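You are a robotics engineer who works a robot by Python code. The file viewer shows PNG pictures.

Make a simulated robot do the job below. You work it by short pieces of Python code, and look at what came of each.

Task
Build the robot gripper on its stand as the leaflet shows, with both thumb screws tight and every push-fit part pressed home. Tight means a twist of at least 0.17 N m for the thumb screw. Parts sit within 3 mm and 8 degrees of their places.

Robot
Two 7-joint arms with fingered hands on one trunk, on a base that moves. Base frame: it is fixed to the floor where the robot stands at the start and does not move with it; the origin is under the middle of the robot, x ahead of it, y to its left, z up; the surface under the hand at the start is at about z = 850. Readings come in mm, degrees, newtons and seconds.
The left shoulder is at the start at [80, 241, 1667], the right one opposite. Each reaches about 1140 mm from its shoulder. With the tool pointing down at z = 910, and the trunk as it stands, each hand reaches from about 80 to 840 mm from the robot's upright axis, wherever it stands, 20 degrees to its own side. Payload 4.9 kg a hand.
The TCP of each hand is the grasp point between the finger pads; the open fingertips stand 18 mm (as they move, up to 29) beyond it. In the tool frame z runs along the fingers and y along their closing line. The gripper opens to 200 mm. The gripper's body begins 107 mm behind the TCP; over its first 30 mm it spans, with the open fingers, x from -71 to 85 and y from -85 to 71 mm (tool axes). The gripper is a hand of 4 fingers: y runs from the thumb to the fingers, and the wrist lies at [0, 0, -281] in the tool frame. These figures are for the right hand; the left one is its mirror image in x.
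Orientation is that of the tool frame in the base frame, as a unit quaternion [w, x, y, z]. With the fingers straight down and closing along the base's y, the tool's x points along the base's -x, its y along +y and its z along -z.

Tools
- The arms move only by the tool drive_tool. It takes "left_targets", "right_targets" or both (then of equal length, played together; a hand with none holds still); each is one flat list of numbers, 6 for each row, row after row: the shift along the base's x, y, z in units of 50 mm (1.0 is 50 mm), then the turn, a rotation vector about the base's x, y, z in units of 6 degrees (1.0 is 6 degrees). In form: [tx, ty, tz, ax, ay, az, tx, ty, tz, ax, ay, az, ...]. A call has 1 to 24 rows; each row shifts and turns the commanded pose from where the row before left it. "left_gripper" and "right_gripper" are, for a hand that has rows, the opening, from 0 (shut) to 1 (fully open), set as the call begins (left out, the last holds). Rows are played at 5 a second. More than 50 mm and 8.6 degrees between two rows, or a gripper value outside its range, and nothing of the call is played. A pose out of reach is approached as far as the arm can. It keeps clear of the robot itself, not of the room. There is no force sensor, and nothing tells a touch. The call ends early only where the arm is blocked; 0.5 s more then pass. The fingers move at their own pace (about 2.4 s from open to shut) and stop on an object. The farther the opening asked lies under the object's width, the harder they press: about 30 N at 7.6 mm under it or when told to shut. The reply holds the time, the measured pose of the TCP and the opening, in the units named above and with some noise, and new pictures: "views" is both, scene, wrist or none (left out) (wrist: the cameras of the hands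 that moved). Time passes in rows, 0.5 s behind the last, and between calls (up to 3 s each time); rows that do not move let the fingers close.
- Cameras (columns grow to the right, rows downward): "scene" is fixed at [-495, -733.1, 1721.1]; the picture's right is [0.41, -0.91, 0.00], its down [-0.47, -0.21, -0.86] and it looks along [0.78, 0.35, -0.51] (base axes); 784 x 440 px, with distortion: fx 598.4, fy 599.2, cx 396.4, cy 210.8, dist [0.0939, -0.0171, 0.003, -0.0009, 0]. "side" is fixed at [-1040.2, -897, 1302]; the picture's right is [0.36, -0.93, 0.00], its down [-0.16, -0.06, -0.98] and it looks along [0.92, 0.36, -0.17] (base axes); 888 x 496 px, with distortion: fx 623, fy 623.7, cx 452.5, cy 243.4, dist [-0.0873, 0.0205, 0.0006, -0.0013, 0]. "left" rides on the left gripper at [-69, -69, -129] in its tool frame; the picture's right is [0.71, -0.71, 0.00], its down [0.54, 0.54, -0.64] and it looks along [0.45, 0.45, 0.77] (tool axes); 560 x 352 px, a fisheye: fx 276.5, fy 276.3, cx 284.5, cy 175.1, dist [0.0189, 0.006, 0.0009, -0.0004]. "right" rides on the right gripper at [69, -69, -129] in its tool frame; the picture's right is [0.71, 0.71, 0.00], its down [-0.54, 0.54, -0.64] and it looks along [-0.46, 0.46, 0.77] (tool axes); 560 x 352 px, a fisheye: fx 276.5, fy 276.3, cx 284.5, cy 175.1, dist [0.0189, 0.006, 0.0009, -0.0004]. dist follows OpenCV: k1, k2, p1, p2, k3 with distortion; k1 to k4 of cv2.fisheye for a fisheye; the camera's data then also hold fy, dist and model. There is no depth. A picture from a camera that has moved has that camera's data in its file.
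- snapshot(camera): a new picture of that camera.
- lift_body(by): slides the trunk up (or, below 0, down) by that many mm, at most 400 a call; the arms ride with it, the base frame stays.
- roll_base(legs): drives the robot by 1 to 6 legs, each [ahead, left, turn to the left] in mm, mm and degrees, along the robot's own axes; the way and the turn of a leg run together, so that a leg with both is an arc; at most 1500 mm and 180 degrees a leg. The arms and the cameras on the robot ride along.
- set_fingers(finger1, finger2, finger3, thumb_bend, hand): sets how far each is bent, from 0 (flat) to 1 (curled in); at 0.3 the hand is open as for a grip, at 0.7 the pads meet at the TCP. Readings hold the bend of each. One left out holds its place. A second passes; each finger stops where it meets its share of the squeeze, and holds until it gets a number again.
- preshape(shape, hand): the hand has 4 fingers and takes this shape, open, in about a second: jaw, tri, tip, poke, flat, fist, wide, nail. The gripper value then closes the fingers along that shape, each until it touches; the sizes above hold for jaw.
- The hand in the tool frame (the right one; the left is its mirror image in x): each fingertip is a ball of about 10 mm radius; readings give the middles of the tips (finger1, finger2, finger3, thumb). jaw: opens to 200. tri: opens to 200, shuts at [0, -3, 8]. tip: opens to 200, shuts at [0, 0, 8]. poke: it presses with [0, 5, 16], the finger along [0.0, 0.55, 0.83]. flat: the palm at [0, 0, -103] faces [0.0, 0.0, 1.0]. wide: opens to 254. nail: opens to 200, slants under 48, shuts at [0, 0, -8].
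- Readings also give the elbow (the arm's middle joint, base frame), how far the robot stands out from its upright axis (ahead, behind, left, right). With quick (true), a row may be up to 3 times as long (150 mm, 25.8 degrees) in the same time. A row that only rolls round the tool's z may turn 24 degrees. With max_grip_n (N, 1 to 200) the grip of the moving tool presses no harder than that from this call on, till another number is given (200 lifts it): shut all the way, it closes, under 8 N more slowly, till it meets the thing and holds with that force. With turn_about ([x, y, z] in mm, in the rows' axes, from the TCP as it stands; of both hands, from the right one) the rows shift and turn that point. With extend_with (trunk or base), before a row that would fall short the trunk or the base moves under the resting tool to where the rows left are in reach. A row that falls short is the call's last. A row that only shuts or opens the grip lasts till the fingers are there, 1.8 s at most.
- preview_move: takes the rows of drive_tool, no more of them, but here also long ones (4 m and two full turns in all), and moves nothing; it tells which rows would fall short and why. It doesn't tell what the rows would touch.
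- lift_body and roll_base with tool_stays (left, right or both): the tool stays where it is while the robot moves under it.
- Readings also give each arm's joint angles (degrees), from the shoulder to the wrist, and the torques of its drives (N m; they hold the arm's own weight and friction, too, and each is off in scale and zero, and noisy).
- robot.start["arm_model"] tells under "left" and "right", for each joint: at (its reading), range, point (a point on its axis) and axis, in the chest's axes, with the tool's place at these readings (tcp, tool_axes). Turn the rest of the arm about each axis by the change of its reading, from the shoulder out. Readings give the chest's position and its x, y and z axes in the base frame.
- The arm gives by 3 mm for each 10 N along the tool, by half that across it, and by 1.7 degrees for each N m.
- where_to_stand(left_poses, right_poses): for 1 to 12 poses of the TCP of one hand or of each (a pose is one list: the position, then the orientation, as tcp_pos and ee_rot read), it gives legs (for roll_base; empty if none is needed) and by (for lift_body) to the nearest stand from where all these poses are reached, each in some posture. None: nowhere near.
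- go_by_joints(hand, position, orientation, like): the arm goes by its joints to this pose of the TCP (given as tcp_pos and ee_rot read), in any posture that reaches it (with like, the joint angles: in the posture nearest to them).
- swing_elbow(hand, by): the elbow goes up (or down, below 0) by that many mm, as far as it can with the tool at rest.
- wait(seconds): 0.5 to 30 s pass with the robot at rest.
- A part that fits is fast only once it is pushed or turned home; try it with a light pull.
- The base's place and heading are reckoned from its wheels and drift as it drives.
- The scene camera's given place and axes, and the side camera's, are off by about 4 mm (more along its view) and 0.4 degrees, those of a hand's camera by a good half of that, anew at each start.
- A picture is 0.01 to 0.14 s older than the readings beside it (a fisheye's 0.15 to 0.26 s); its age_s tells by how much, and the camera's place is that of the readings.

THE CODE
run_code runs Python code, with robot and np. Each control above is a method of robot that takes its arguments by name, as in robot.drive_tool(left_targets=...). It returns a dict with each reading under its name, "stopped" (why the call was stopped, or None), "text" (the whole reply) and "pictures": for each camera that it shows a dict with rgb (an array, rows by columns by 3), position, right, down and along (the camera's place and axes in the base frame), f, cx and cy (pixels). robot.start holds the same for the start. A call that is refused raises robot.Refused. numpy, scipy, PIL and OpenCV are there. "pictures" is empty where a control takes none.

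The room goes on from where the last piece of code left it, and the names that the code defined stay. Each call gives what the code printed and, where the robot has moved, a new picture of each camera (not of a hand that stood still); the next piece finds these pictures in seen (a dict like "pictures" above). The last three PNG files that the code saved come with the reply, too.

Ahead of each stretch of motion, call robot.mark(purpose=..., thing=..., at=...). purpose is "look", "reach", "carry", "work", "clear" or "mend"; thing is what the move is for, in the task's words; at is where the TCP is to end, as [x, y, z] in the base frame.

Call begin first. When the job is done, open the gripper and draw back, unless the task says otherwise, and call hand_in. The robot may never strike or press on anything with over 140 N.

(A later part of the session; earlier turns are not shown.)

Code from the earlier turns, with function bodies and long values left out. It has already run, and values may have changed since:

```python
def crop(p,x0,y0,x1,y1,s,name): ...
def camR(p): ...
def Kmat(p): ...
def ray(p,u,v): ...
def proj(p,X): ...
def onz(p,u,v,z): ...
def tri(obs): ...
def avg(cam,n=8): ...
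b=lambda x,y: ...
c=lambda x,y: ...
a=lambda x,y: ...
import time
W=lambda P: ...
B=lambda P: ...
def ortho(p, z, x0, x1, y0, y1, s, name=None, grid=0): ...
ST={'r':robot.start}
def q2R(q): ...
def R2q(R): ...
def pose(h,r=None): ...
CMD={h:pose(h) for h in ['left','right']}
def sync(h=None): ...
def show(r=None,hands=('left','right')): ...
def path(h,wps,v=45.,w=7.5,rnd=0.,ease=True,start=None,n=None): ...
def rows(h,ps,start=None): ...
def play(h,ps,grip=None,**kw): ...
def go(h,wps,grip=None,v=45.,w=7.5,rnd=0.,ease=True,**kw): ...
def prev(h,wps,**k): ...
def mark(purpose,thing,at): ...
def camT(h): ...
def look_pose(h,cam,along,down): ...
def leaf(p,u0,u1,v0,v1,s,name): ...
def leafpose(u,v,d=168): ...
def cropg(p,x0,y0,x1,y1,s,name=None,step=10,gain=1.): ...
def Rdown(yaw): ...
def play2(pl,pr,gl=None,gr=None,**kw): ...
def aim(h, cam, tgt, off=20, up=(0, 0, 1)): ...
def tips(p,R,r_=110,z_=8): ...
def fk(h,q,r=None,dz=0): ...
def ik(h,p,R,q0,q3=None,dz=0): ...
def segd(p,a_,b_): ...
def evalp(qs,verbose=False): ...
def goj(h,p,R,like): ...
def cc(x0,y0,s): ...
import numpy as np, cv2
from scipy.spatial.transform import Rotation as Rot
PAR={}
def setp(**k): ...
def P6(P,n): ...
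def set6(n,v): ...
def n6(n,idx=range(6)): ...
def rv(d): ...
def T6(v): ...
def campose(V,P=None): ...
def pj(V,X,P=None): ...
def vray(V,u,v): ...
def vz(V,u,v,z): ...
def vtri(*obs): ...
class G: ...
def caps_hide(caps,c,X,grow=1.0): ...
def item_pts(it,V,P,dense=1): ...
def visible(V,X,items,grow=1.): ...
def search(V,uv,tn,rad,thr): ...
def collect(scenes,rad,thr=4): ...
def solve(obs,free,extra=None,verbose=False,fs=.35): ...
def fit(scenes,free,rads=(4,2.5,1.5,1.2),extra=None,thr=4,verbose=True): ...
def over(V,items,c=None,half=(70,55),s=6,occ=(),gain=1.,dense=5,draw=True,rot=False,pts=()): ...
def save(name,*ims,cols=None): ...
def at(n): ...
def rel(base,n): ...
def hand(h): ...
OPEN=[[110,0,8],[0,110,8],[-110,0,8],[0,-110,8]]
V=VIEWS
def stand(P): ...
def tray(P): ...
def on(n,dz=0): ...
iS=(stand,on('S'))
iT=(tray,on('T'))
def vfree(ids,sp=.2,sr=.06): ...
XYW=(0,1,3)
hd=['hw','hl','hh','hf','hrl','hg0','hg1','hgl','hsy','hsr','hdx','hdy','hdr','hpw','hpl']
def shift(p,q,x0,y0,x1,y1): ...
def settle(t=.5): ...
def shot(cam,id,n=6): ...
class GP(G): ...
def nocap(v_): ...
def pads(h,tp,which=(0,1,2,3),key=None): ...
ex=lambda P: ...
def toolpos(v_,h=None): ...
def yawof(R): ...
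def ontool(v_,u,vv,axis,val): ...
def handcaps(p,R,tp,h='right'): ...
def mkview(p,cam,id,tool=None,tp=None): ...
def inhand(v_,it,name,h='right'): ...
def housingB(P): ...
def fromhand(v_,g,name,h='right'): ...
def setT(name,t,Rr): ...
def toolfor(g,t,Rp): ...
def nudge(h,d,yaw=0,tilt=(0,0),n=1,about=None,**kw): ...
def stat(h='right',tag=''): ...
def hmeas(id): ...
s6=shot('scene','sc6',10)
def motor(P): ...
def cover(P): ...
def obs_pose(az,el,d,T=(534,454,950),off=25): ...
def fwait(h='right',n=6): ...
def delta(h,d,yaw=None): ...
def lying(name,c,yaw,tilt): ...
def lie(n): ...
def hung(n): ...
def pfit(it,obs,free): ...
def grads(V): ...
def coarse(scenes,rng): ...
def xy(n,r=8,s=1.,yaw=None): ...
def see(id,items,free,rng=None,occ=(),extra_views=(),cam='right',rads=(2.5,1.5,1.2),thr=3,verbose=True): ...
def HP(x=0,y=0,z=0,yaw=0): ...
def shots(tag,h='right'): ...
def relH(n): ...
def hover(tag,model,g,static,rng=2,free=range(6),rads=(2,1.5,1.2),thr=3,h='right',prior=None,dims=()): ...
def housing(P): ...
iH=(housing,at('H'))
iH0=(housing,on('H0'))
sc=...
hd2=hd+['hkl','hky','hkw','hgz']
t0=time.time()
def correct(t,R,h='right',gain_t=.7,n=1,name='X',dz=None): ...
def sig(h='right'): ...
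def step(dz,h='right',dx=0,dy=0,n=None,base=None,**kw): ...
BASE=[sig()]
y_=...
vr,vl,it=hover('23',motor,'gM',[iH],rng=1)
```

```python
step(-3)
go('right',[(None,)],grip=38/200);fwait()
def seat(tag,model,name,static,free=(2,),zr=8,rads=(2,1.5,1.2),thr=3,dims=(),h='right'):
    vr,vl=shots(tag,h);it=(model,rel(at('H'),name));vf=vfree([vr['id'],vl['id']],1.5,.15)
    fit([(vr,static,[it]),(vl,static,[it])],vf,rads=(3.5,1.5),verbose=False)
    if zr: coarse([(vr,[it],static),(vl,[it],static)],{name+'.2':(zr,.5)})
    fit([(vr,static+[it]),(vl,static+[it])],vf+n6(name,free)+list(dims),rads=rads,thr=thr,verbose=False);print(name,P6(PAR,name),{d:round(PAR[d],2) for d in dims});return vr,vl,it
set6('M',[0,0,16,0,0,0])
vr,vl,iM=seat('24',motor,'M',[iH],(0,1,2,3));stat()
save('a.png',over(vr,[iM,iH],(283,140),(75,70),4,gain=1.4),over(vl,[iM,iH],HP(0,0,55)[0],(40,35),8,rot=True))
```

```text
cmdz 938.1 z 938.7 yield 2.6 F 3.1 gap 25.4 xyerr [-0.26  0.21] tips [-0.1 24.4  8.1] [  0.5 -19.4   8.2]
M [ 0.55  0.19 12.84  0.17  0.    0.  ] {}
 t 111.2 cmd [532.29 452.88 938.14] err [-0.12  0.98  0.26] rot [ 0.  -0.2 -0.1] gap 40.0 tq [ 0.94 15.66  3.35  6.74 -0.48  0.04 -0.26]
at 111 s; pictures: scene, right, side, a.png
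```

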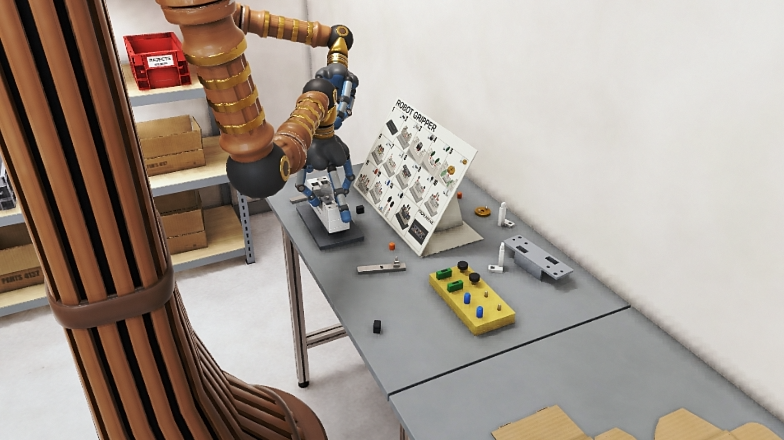

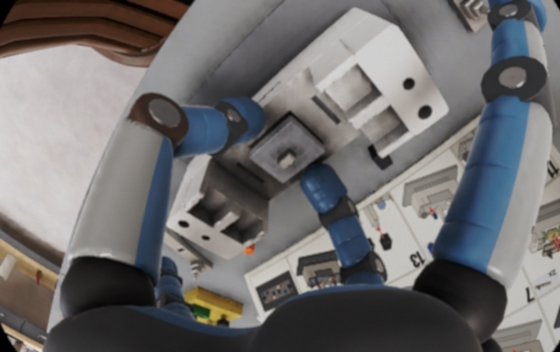

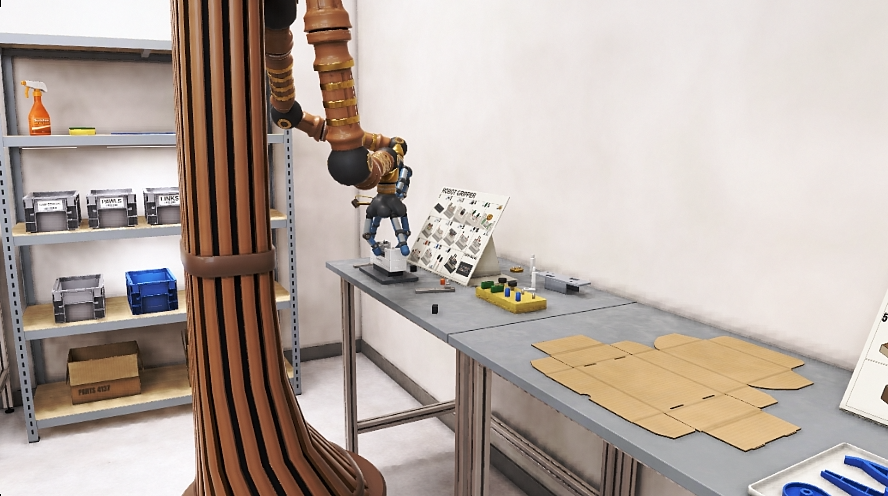

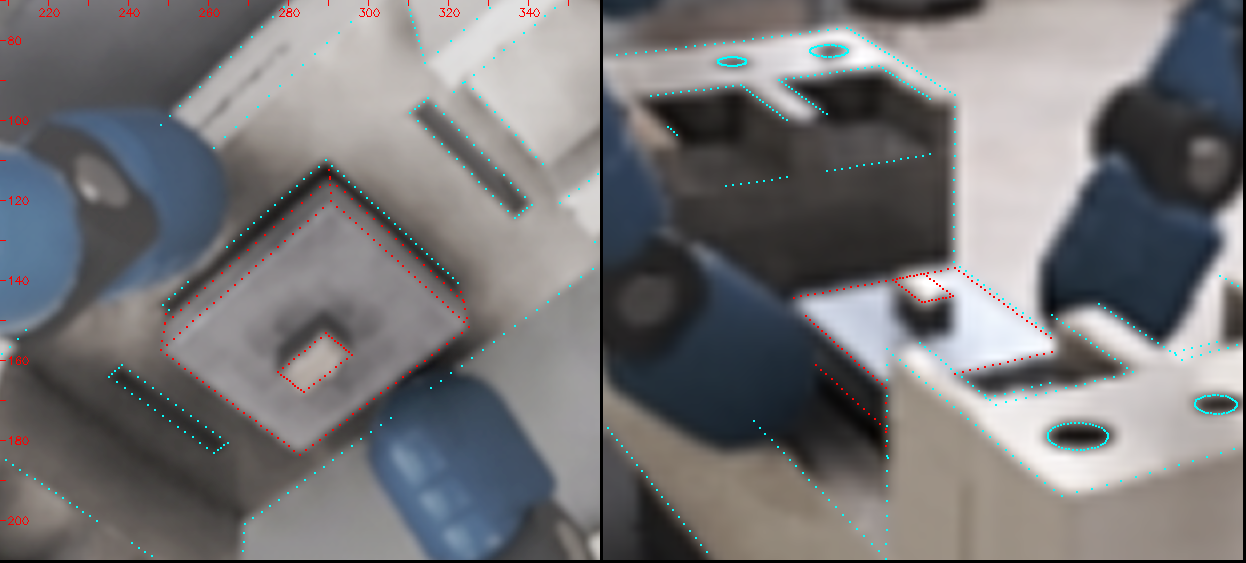

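```python
mark('work','motor',[534,453.7,947])
go('right',[delta('right',[1.3,0,22])]);go('right',[(None,)],grip=4/200);fwait();stat();print(ST['r']['right_fingertips'])
BASE[0]=sig();step(-10);step(-6);y_,f_=step(-6)
vr,vl,iM=seat('25',motor,'M',[iH],(2,),zr=3)
save('a.png',over(vr,[iM,iH],(283,140),(75,70),4,gain=1.4),over(vl,[iM,iH],HP(0,0,55)[0],(40,35),8,rot=True))
```

```text
t 114.9 cmd [533.59 452.88 960.14] err [0.86 0.28 0.56] rot [0.  0.1 0. ] gap 4.4 tq [ 0.72 17.38  3.26  7.35 -0.22 -0.11 -0.29]
[[145.6, 0.1, -13.1], [0.0, 11.2, 8.8], [-146.0, 0.0, -14.1], [-0.2, -10.8, 8.2]]
cmdz 950.1 z 951.9 yield 1.2 F 3.1 gap 4.5 xyerr [0.31 0.47] tips [ 0.  11.2  8.8] [ -0.2 -10.8   8.2]
cmdz 944.1 z 951.7 yield 7.0 F 12.5 gap 4.3 xyerr [0.24 0.41] tips [ 0.  11.2  8.8] [ -0.2 -10.8   8.2]
cmdz 938.1 z 949.9 yield 11.2 F 22.8 gap 4.3 xyerr [0.28 0.97] tips [-0.5  9.5  7. ] [ -0.2 -10.7   6.7]
M [ 0.55  0.19 12.6   0.17  0.    0.  ] {}
at 118 s; pictures: scene, right, side, a.png
```

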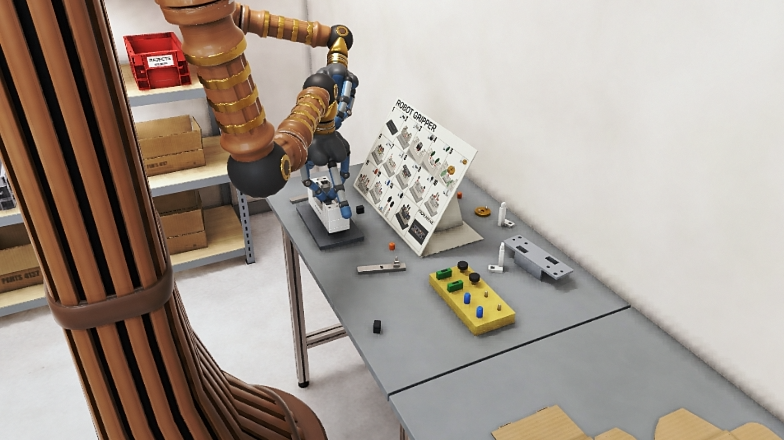

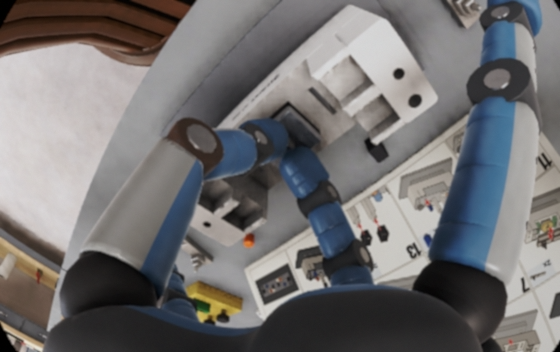

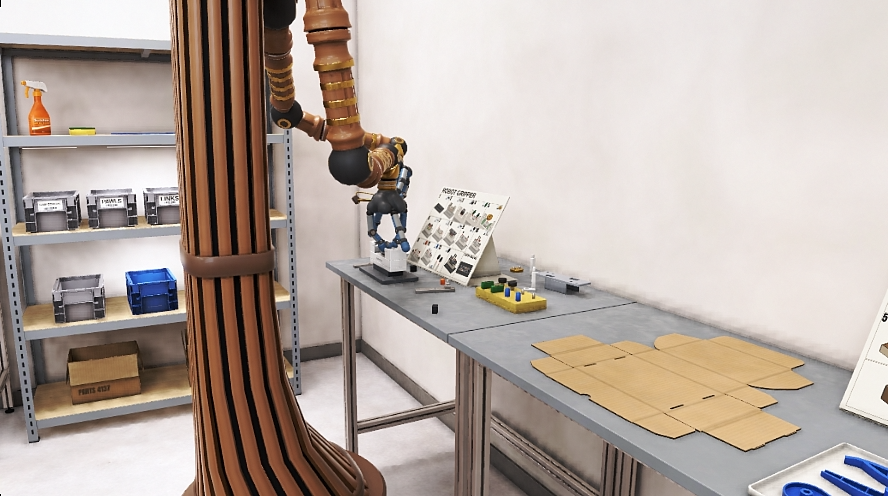

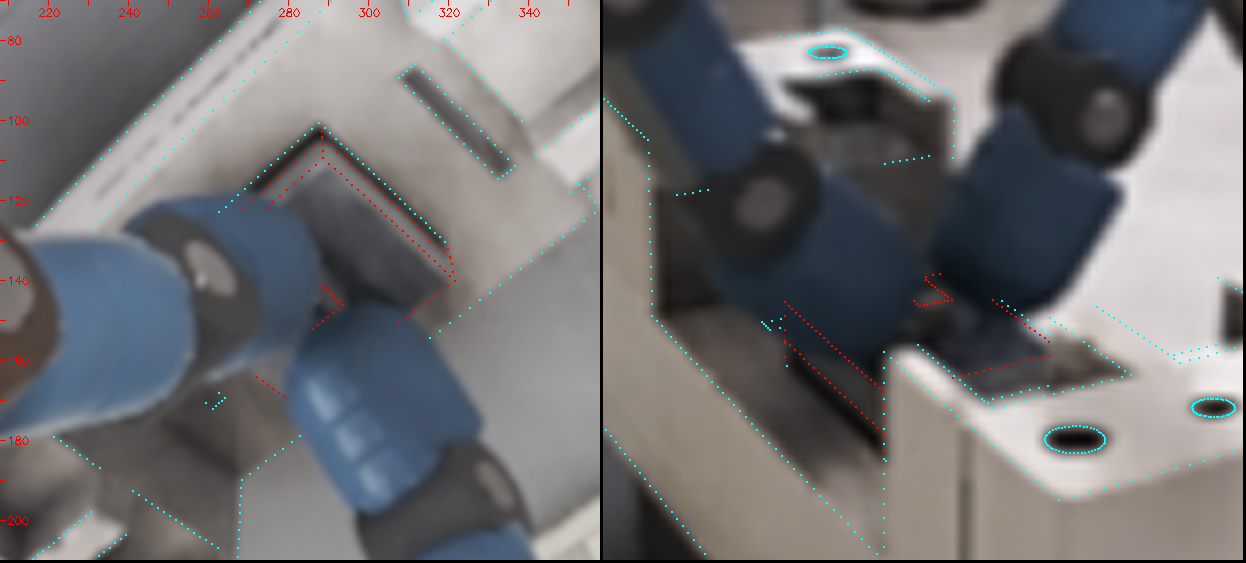

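```python
mark('clear','motor',[534,453,1000])
go('right',[delta('right',[0,0,35])]);settle()
vr,vl,iM=seat('26',motor,'M',[iH],(0,1,2,3),zr=2)
def TP_(x=0,y=0,z=0):
    t,R=iT[1](PAR,None);return t+R@np.array([x,y,z],float)
def relT(X): t,R=iT[1](PAR,None);return (np.array(X)-t)@R
r3=cc(130,0,4);s_=cc(290,195-960/4,4)
print('blue',relT(vtri((V['R3b'],*r3(240,638)),(s6,468,293.3))[0]),relT(vtri((V['R3b'],*r3(57,510)),(s6,479.3,307))[0]))
print('dowel',relT(vtri((V['R3b'],*r3(153,727)),(s6,486,290.7))[0]),relT(vz(s6,499,304,887)))
print('screw',relT(vtri((V['R3b'],*r3(300,846)),(s6,474,275.5))[0]),relT(vtri((V['R3b'],*r3(447,927)),(s6,462.3,263.5))[0]))
print('green',relT(vtri((V['R3b'],*r3(412,744)),(s6,456,281.5))[0]),relT(vtri((V['R3b'],*r3(565,846)),(s6,444.7,269.5))[0]))
save('a.png',over(V['R3b'],[],(240,190),(55,45),6),over(V['R4'],[],(295,215),(45,45),6),over(s6,[],(468,290),(40,35),8),over(V['R10'],[],(270,40),(60,40),5),cols=2)
```

```text
M [ 0.45  0.09 12.83  0.53  0.    0.  ] {}
blue [-22.37 -23.59  45.11] [-25.98 -74.3   47.45]
dowel [ 24.68 -24.73  37.41] [ 26.77 -72.33  35.81]
screw [24.63 24.48 45.86] [23.83 73.73 46.39]
green [-22.53  25.99  42.79] [-21.2   77.59  41.65]
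at 119 s; pictures: scene, right, side, a.png
```

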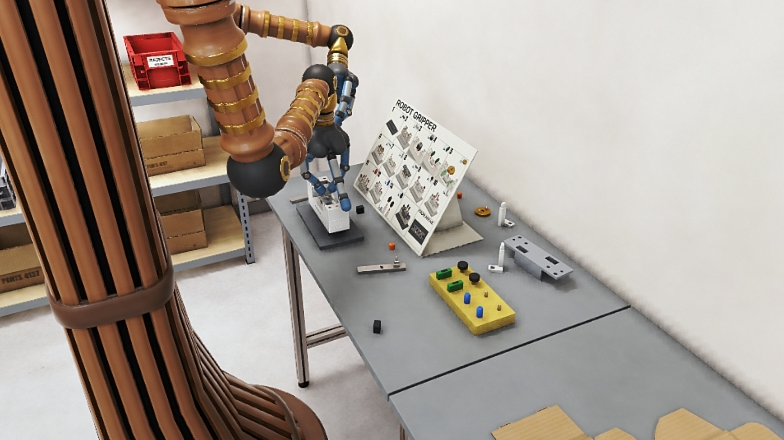

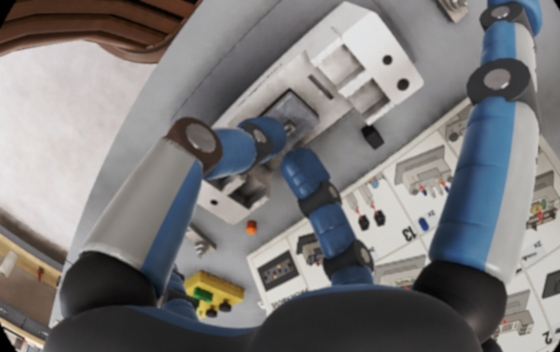

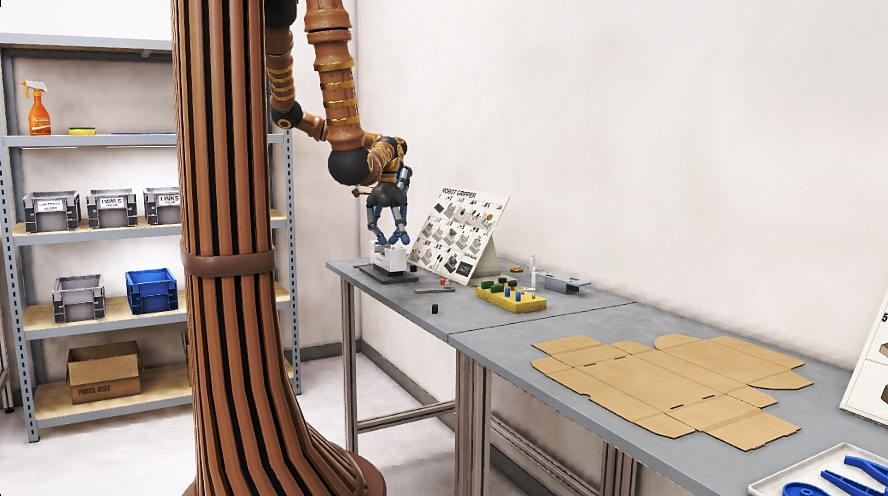

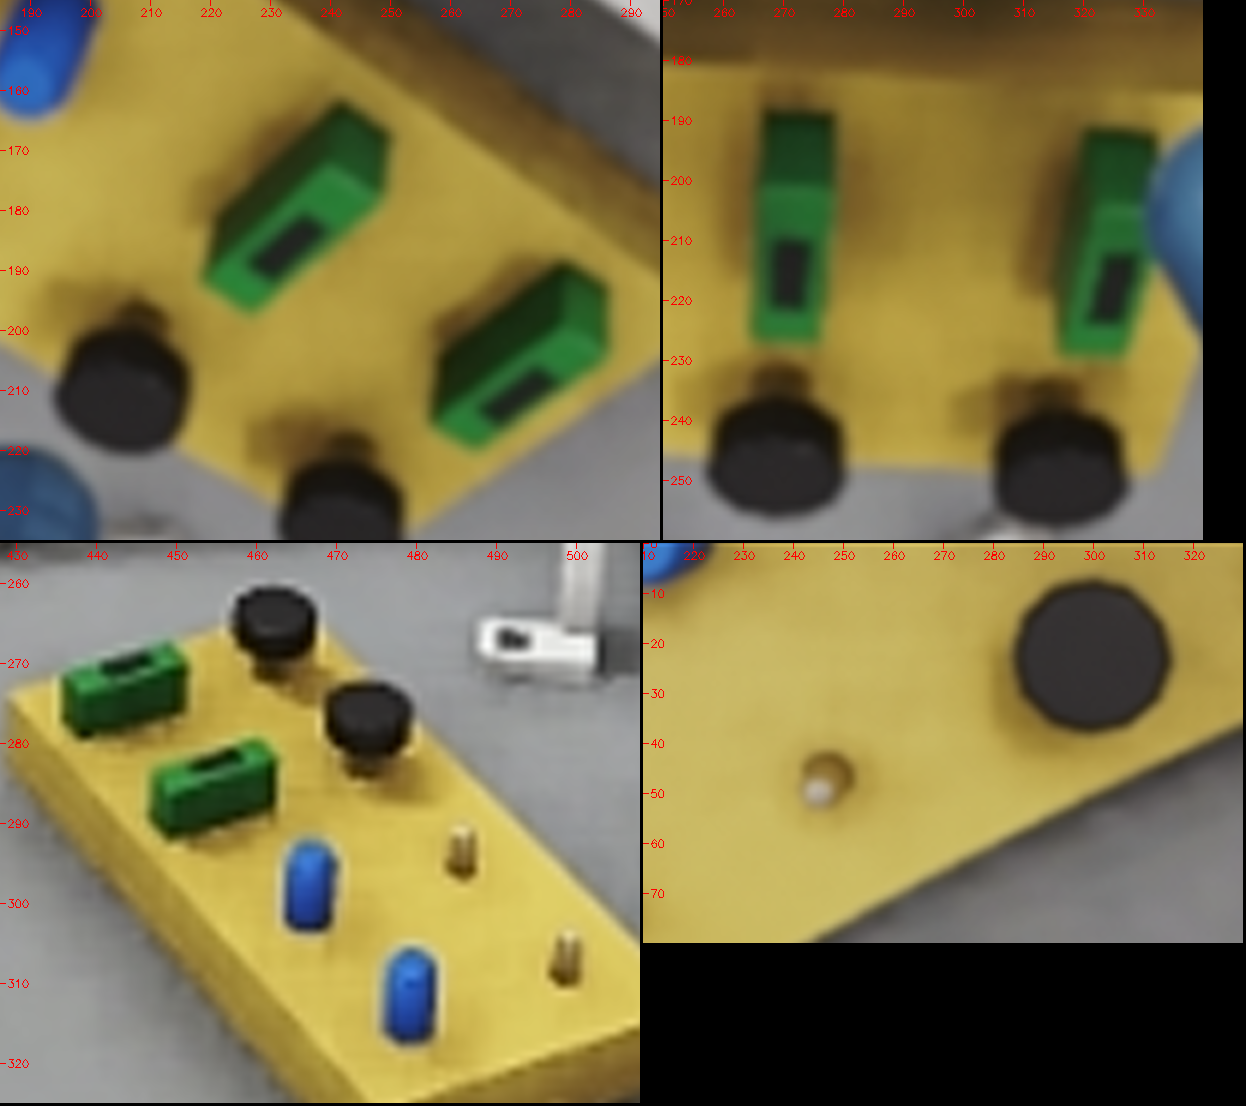

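```python
def green(P):
    g=G();g.block(-P['gl'],P['gl'],-P['gw'],P['gw'],0,P['gh'],4,2,m=.2);g.rect(P['gc']-P['gcl'],P['gc']+P['gcl'],-P['gcw'],P['gcw'],P['gh']+P['gcz'],2,.3);return g
def greenT(P):
    g=green(P);g.block(-P['gtl'],P['gtl'],-P['gtw'],P['gtw'],-P['gth'],0,3,2,m=.2);return g
def screw(P):  # origin: top of the knob
    g=G();g.cylinder(0,0,-P['kh'],0,P['kr'],16);g.cylinder(0,0,-P['kh']-P['kc'],-P['kh'],P['kcr'],8,False,True,2);return g
def blue(P):   # origin: underside of the body
    g=G();g.cylinder(0,0,0,P['uh'],P['ur'],10,False,True,4);g.circ(0,0,P['uh']+P['uc'],P['ur2'],8);return g
def dowel(P):  # origin: top
    g=G();g.cylinder(0,0,-P['dvis'],-3,P['dr'],8,False,False,4);g.circ(0,0,0,P['dr2'],8);return g
setp(gl=17,gw=5,gh=16,gc=0,gcl=7.5,gcw=2.5,gcz=.5,gtl=11.5,gtw=1.3,gth=8,kh=10,kr=11,kc=10,kcr=4.5,uh=18,ur=6,uc=3,ur2=3.5,dvis=12,dr=3,dr2=1.8)
TT=iT[1]
set6('G1',[-24,25,25,0,0,0]);set6('G2',[-24,75,25,0,0,0]);set6('K1',[25,25,46,0,0,0]);set6('K2',[25,75,46,0,0,0]);set6('U1',[-25,-25,25,0,0,0]);set6('U2',[-25,-75,25,0,0,0]);set6('D1',[25,-25,37,0,0,0]);set6('D2',[25,-75,37,0,0,0])
TI={n:({'G':green,'K':screw,'U':blue,'D':dowel}[n[0]],rel(TT,n)) for n in['G1','G2','K1','K2','U1','U2','D1','D2']}
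al=list(TI.values())
sc=[(V[k],al,[iT]) for k in['R3b','R2','R4','R10','sc6']]
fit(sc,sum([n6(n,(0,1)) for n in TI],[])+['G1.3','G2.3','K1.2','K2.2','D1.2','D2.2','gl','gw','gh','gc','gcl','gcw','kh','kr','kcr','uh','ur','uc','ur2','dr','dr2'],rads=(3,2,1.2))
save('a.png',over(V['R3b'],al,(205,175),(90,70),6,occ=[iT]))
```

```text
G1.0=-24.51(0.13) G1.1=25.18(0.08) G2.0=-24.48(0.13) G2.1=75.14(0.11) K1.0=25.78(0.11) K1.1=25.22(0.07) K2.0=26.16(0.19) K2.1=75.36(0.13) U1.0=-24.61(0.13) U1.1=-24.79(0.12) U2.0=-24.87(0.10) U2.1=-74.82(0.08) D1.0=25.03(0.15) D1.1=-25.05(0.11) D2.0=24.93(0.14) D2.1=-74.98(0.12) G1.3=0.18(0.37) G2.3=0.01(0.49) K1.2=45.89(0.17) K2.2=45.59(0.21) D1.2=36.76(0.33) D2.2=36.87(0.33) gl=17.58(0.09) gw=5.55(0.06) gh=16.56(0.16) gc=0.92(0.16) gcl=8.03(0.13) gcw=2.22(0.18) kh=8.52(0.19) kr=11.92(0.05) kcr=6.76(0.22) uh=29.95(30.00) ur=6.52(0.05) uc=-7.88(30.00) ur2=5.37(30.00) dr=4.06(0.08) dr2=1.78(0.10)
R3b:35/0.08 R3b:35/0.12 R3b:34/0.21 R3b:34/0.13 R3b:13/0.08 R3b:12/0.08 R3b:13/0.13 R2:35/0.15 R2:36/0.12 R2:31/0.21 R2:32/0.17 R2:14/0.11 R2:14/0.16 R2:13/0.16 R2:14/0.07 R4:35/0.17 R4:33/0.17 R4:37/0.22 R4:31/0.17 R4:12/0.09 R4:16/0.34 R10:28/0.25 R10:10/0.20 R10:5/0.09 R10:14/0.13 R10:16/0.22 R10:16/0.17 sc6:38/0.11 sc6:38/0.20 sc6:38/0.12 sc6:38/0.23 sc6:14/0.07 sc6:14/0.14 sc6:16/0.20 sc6:16/0.24
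at 119 s; pictures: a.png
```

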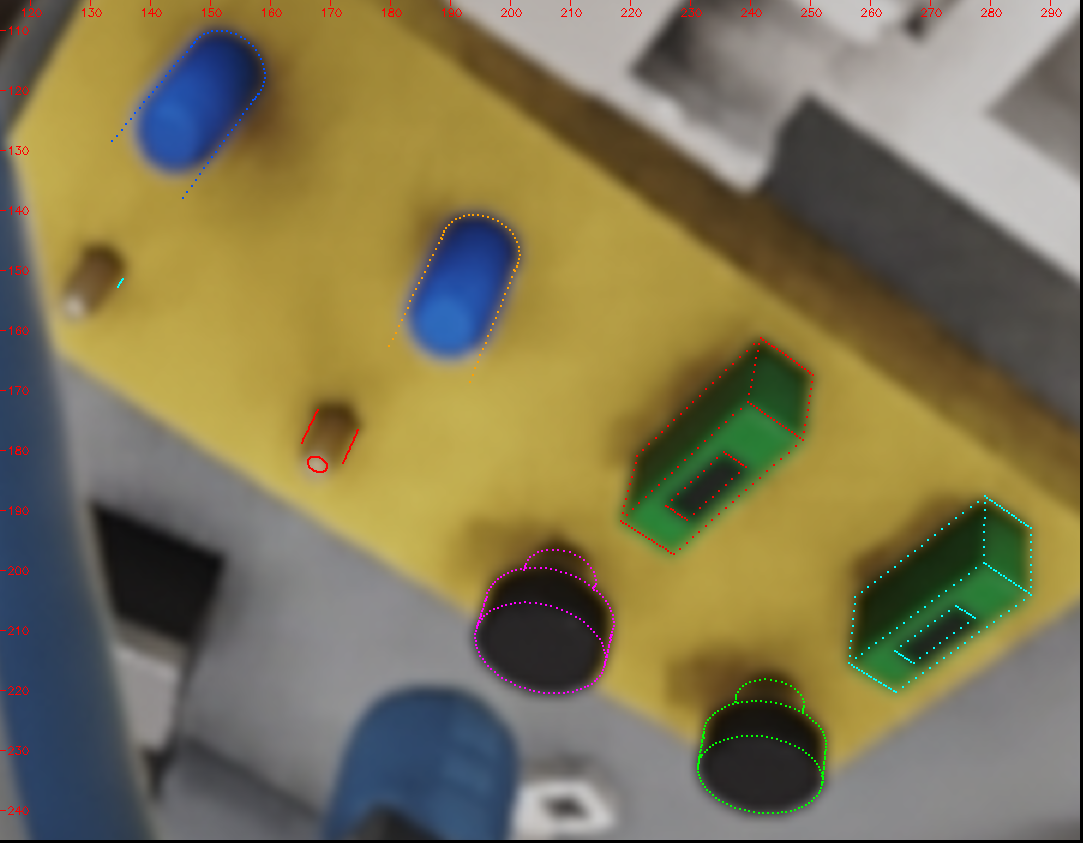

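```python
setp(uh=18.5,uc=3.5,ur2=4,gc=0,gcz=1.2)
def sf(h='right',**k):
    ST['r']=robot.set_fingers(hand=h,**k);return ST['r']
def tipsr(h='right'): print(np.array(ST['r'][h+'_fingertips']).tolist(),ST['r'][h+'_bend'],ST['r'][h+'_finger_gap'])
tg,Rg=TI['G2'][1](PAR,None);print(tg)
mark('reach','green board',tg+[0,0,19])
go('right',[([540,400,995],Rdown(8)),([660,110,975],Rdown(80)),([tg[0],tg[1],955],Rdown(91))],grip=22/200,rnd=1.5)
sf(finger1=.34,finger3=.34)
go('right',[([tg[0],tg[1],922],)]);fwait();stat();tipsr()
def reg(id,static,occ=(),rads=(4,2,1.2),cam='right',verbose=False):
    v_=shot(cam,id);fit([(v_,static,occ)],vfree([id],1.5,.15),rads=rads,verbose=verbose);p,R=toolpos(v_);print(id,'tool',p,'yaw %.1f'%yawof(R),'-cmd',p-CMD[cam][0]);return v_,p,R
vr,p,R=reg('R27',[TI[n] for n in['G1','G2','K1','K2']]+[iT])
save('a.png',over(vr,[TI['G2'],TI['K2'],iT,pads('right',ST['r']['right_fingertips'],(1,3))],(283,140),(90,70),5))
```

```text
[685.81  86.53 876.19]
 t 126.9 cmd [685.81  86.53 922.  ] err [-1.02 -0.15  0.  ] rot [-0.3  0.  -0. ] gap 87.1 tq [ 0.64 17.34  2.02  7.57 -0.41 -0.14 -0.22]
[[100.4, 0.5, 8.0], [0.0, 20.2, 8.3], [-112.0, 0.2, 6.7], [-0.1, -21.0, 7.8]] [0.34, 0.66, 0.29, 0.65] 87.1
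R27 tool [684.63  85.36 921.18] yaw 90.9 -cmd [-1.18 -1.17 -0.82]
at 127 s; pictures: scene, right, side, a.png
```

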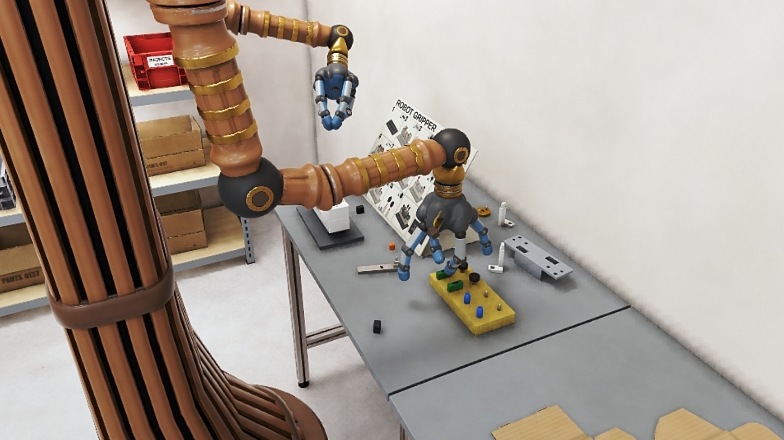

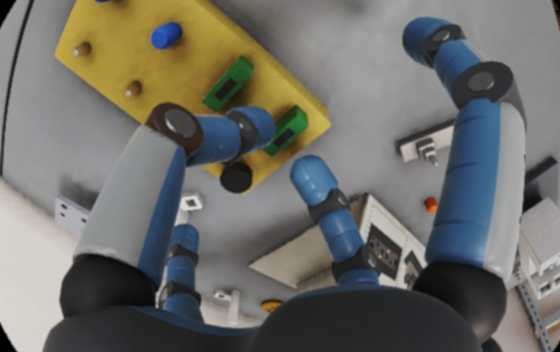

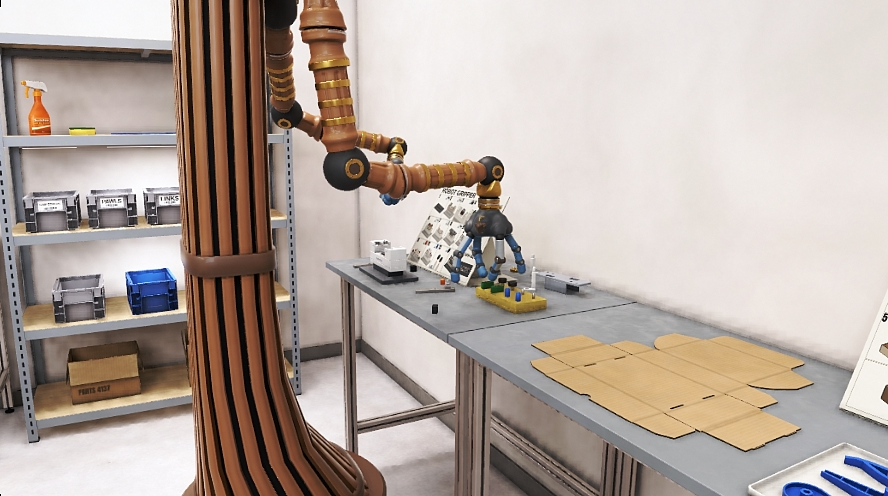

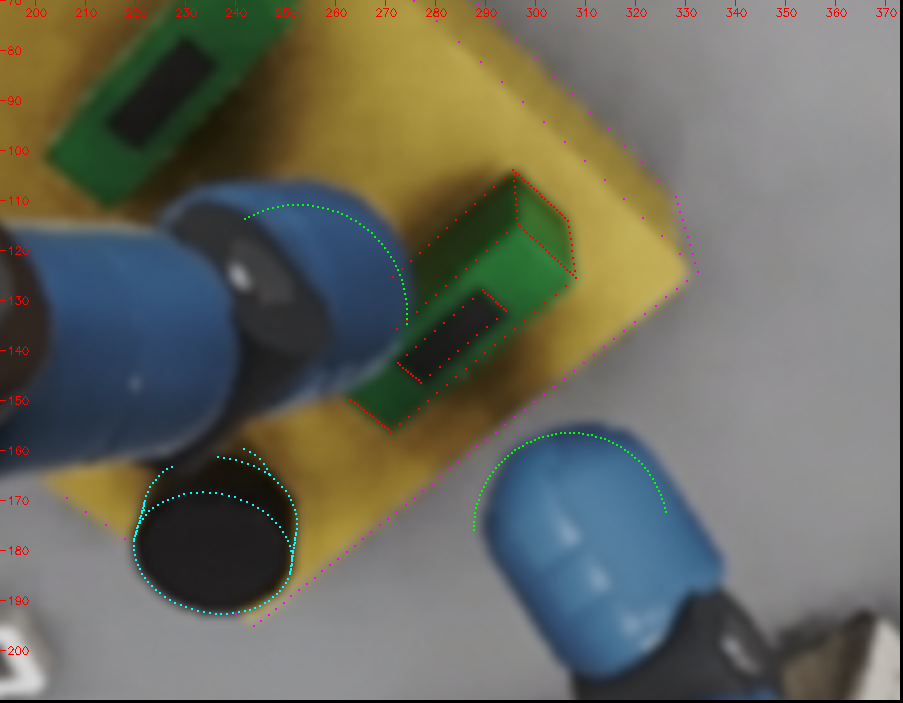

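```python
d_=np.r_[tg[:2]-p[:2],895.3-p[2]];BASE[0]=sig()
go('right',[delta('right',d_*[1,1,.2]),delta('right',d_)],v=12,max_grip_n=8);stat();tipsr()
assert sig()[0]-BASE[0][0]<2.5
sf(finger2=.72,thumb_bend=.72);fwait();tipsr()
mark('carry','green board',HP(0,34,55)[0])
go('right',[delta('right',[0,0,32])],v=10);settle();stat();tipsr()
vr=shot('right','R28');p,R=toolpos(vr);set6('X',[p[0],p[1],p[2]-19,1,0,0]);iXg=(greenT,at('X'));coarse([(vr,[iXg])],xy('X',3))
fit([(vr,[iXg])],n6('X',(0,1,3,4,5)),rads=(2.5,1.5,1.2),thr=3);inhand(vr,iXg,'gG')
save('a.png',over(vr,[iXg],(283,145),(60,55),7,gain=1.3,draw=False),over(vr,[iXg],(283,145),(60,55),5,gain=1.3))
```

```text
t 128.2 cmd [686.99  87.69 896.12] err [0.25 0.74 0.18] rot [-0.3  0.  -0. ] gap 87.1 tq [ 0.73 17.25  2.56  7.76 -0.47 -0.14 -0.31]
[[100.4, 0.5, 8.0], [0.0, 20.2, 8.3], [-105.4, 0.4, 7.9], [-0.1, -21.0, 7.8]] [0.34, 0.66, 0.32, 0.65] 87.1
[[100.4, 0.5, 8.0], [-0.5, 18.1, 10.2], [-99.6, -0.3, 8.3], [-0.3, -10.1, 8.2]] [0.34, 0.66, 0.34, 0.7] 85.2
 t 131.8 cmd [686.99  87.69 928.12] err [ 0.   -1.29  0.18] rot [-0.3  0.  -0. ] gap 85.2 tq [ 1.03 17.82  2.41  7.81 -0.4  -0.15 -0.22]
[[100.4, 0.5, 8.0], [0.3, 18.7, 10.3], [-99.6, -0.3, 8.3], [-0.7, -9.3, 7.9]] [0.34, 0.65, 0.34, 0.7] 85.2
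X.0=686.83(0.15) X.1=88.24(0.19) X.3=3.23(0.96) X.4=-10.88(1.04) X.5=-0.42(0.69)
R28:28/0.17
gG [  2.27   1.74 -18.99 -87.84  -0.16  10.74]
at 132 s; pictures: scene, right, side, a.png
```

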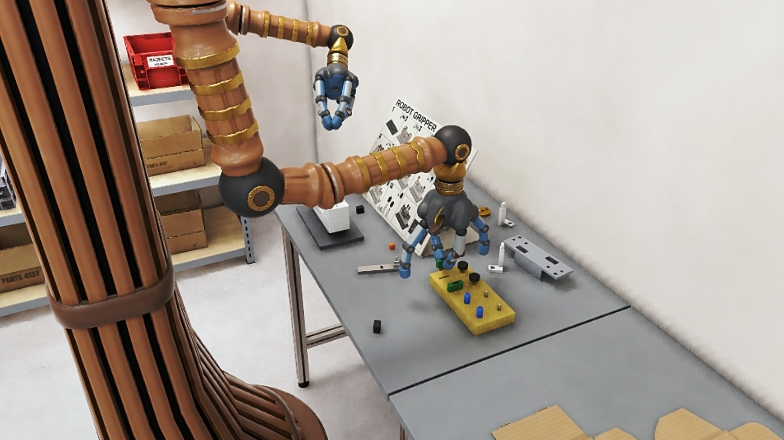

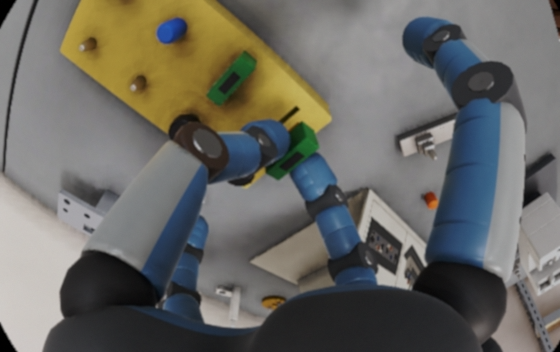

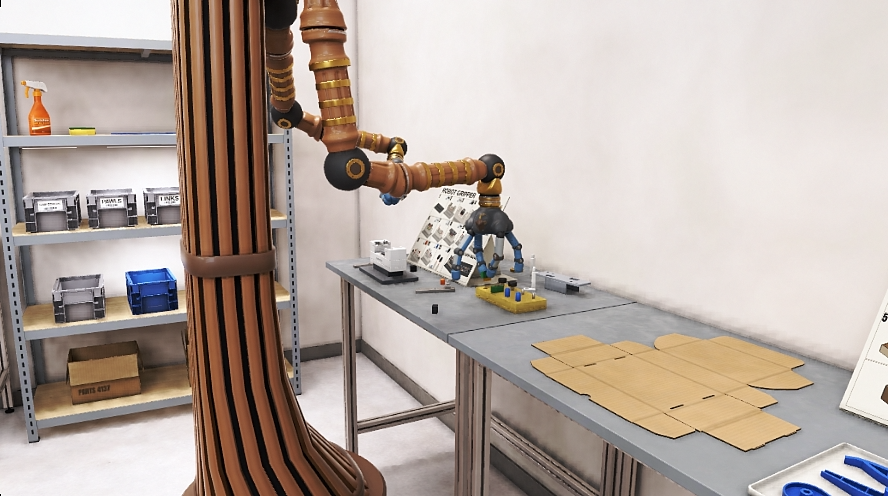

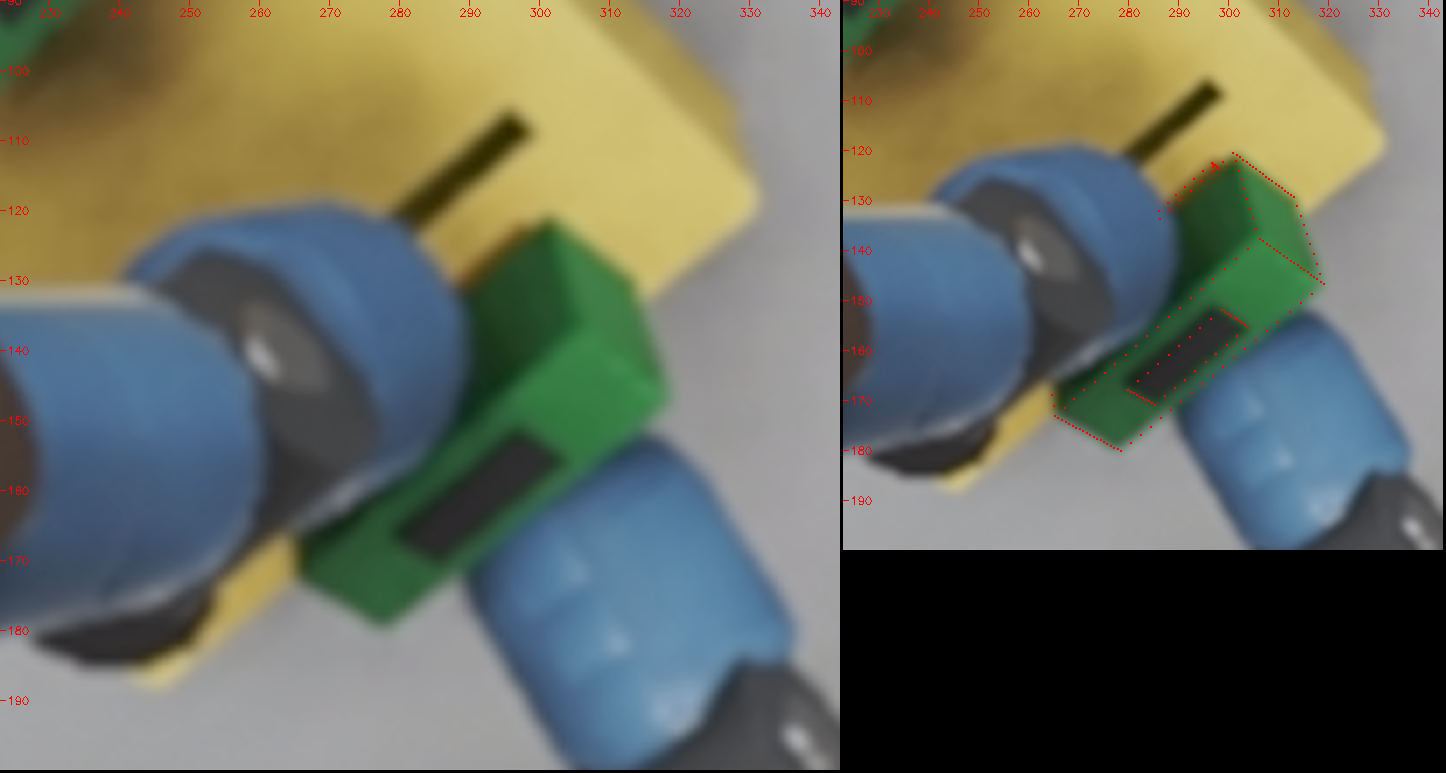

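```python
go('right',[delta('right',[-3,0,3])],max_grip_n=14)
sf(finger2=.78);fwait();tipsr()
def ingreen(id,free=(0,1,3,4,5),rng=3):
    vr=shot('right',id);fromhand(vr,'gG','X');coarse([(vr,[iXg])],{**xy('X',rng),'X.4':(12,4)})
    fit([(vr,[iXg])],n6('X',free),rads=(2.5,1.5,1.2),thr=3,verbose=False);inhand(vr,iXg,'gG');a_,b_=T6(P6(PAR,'gG'));print('pinch level',a_+b_@[0,0,11]);return vr
vr=ingreen('R29')
save('a.png',over(vr,[iXg],(283,145),(60,55),5,gain=1.3))
```

```text
[[100.4, 0.5, 8.0], [0.4, 20.0, 11.0], [-99.6, -0.3, 8.3], [-0.1, -6.1, 6.6]] [0.34, 0.65, 0.34, 0.72] 85.0
gG [  4.39   0.95 -18.98 -90.43  -0.75  12.53]
pinch level [ 6.77  1.09 -8.25]
at 135 s; pictures: scene, side, a.png
```

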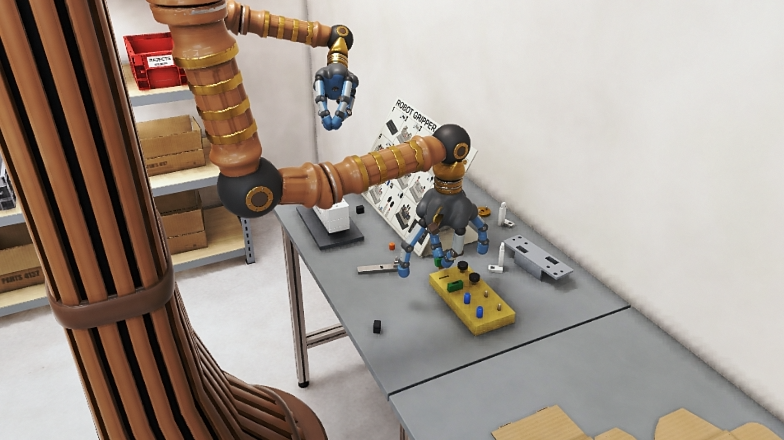

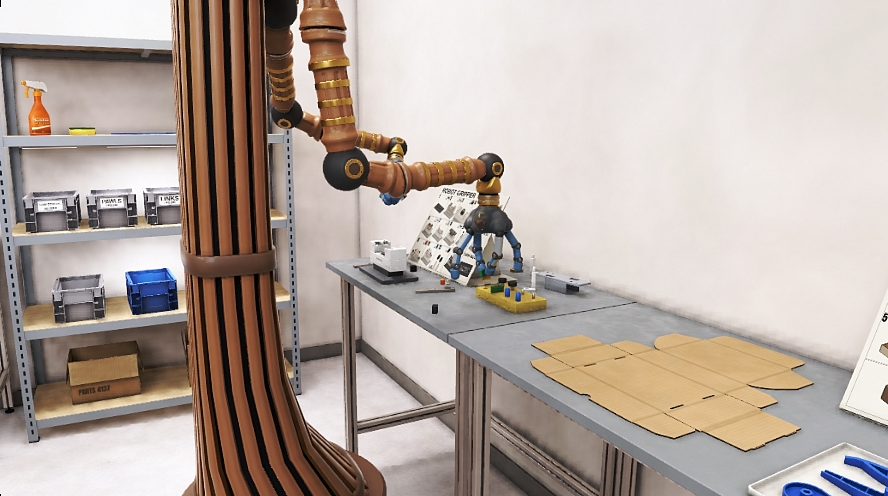

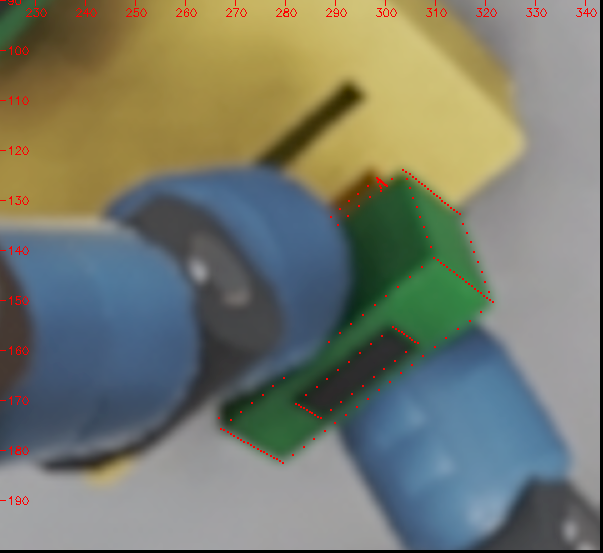

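```python
for th in(.712,.704):
    sf(thumb_bend=th,finger2=.78);tipsr()
    tp=np.array(ST['r']['right_fingertips'])
    if tp[1,1]-tp[3,1]>27.6: sf(finger2=.78);tipsr()
vr=ingreen('R30')
save('a.png',over(vr,[iXg],(283,145),(60,55),5,gain=1.3))
```

```text
[[100.4, 0.5, 8.0], [-0.4, 16.5, 9.6], [-99.6, -0.3, 8.3], [0.0, -10.1, 7.3]] [0.34, 0.67, 0.34, 0.7] 86.0
[[100.4, 0.5, 8.0], [-0.7, 15.9, 8.7], [-99.6, -0.3, 8.3], [-0.3, -11.6, 9.7]] [0.34, 0.67, 0.34, 0.7] 85.6
gG [  1.42   0.97 -19.   -91.1   -1.28   1.12]
pinch level [ 1.64  1.21 -8.  ]
at 137 s; pictures: scene, side, a.png
```

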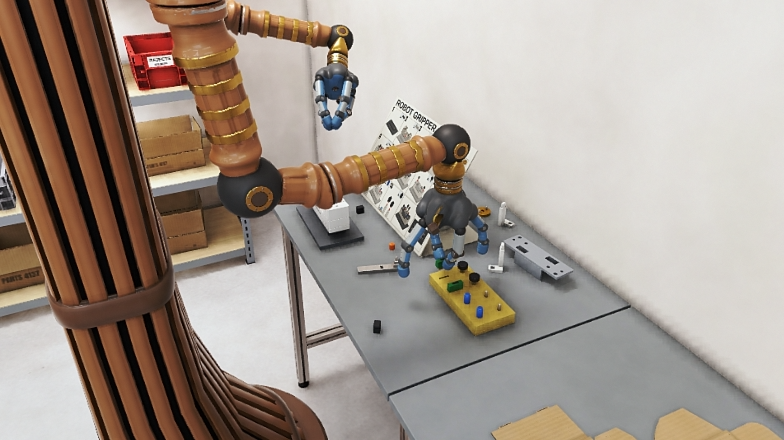

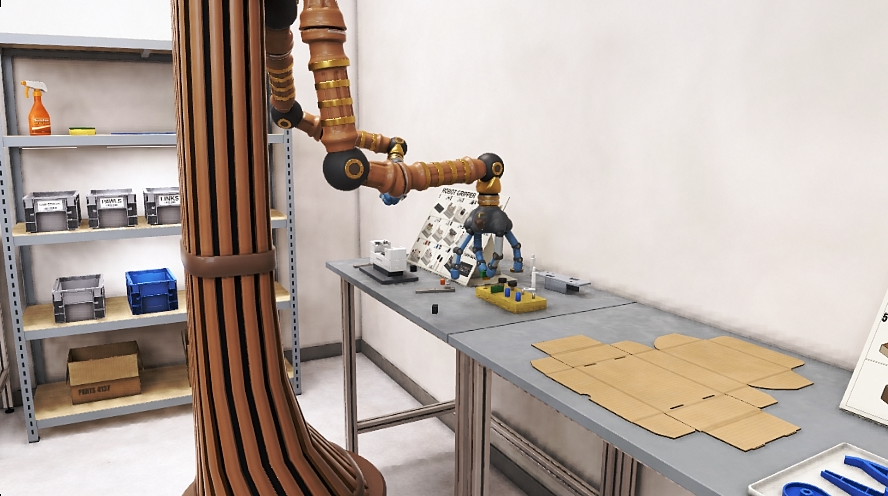

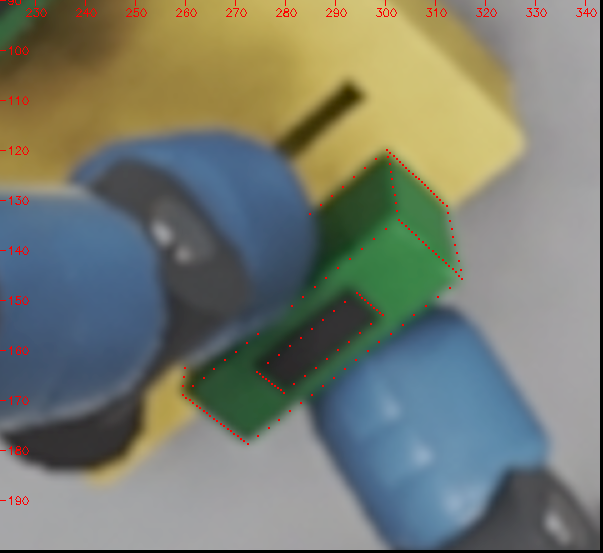

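```python
sf(finger1=.66,finger3=.66)
go('right',[([660,120,970],),([590,260,995],Rdown(90))],rnd=1.,v=30);fwait(n=8);tipsr()
vr=ingreen('R31')
save('a.png',over(vr,[iXg],(283,145),(70,60),5,gain=1.3))
```

```text
[[78.4, 0.1, 12.0], [-0.7, 15.9, 8.7], [-76.6, -0.8, 11.4], [0.2, -11.6, 8.2]] [0.42, 0.67, 0.42, 0.7] 63.7
gG [  1.82   1.24 -18.99 -90.6   -1.3   -0.04]
pinch level [ 1.81  1.49 -8.  ]
at 141 s; pictures: scene, right, side, a.png
```

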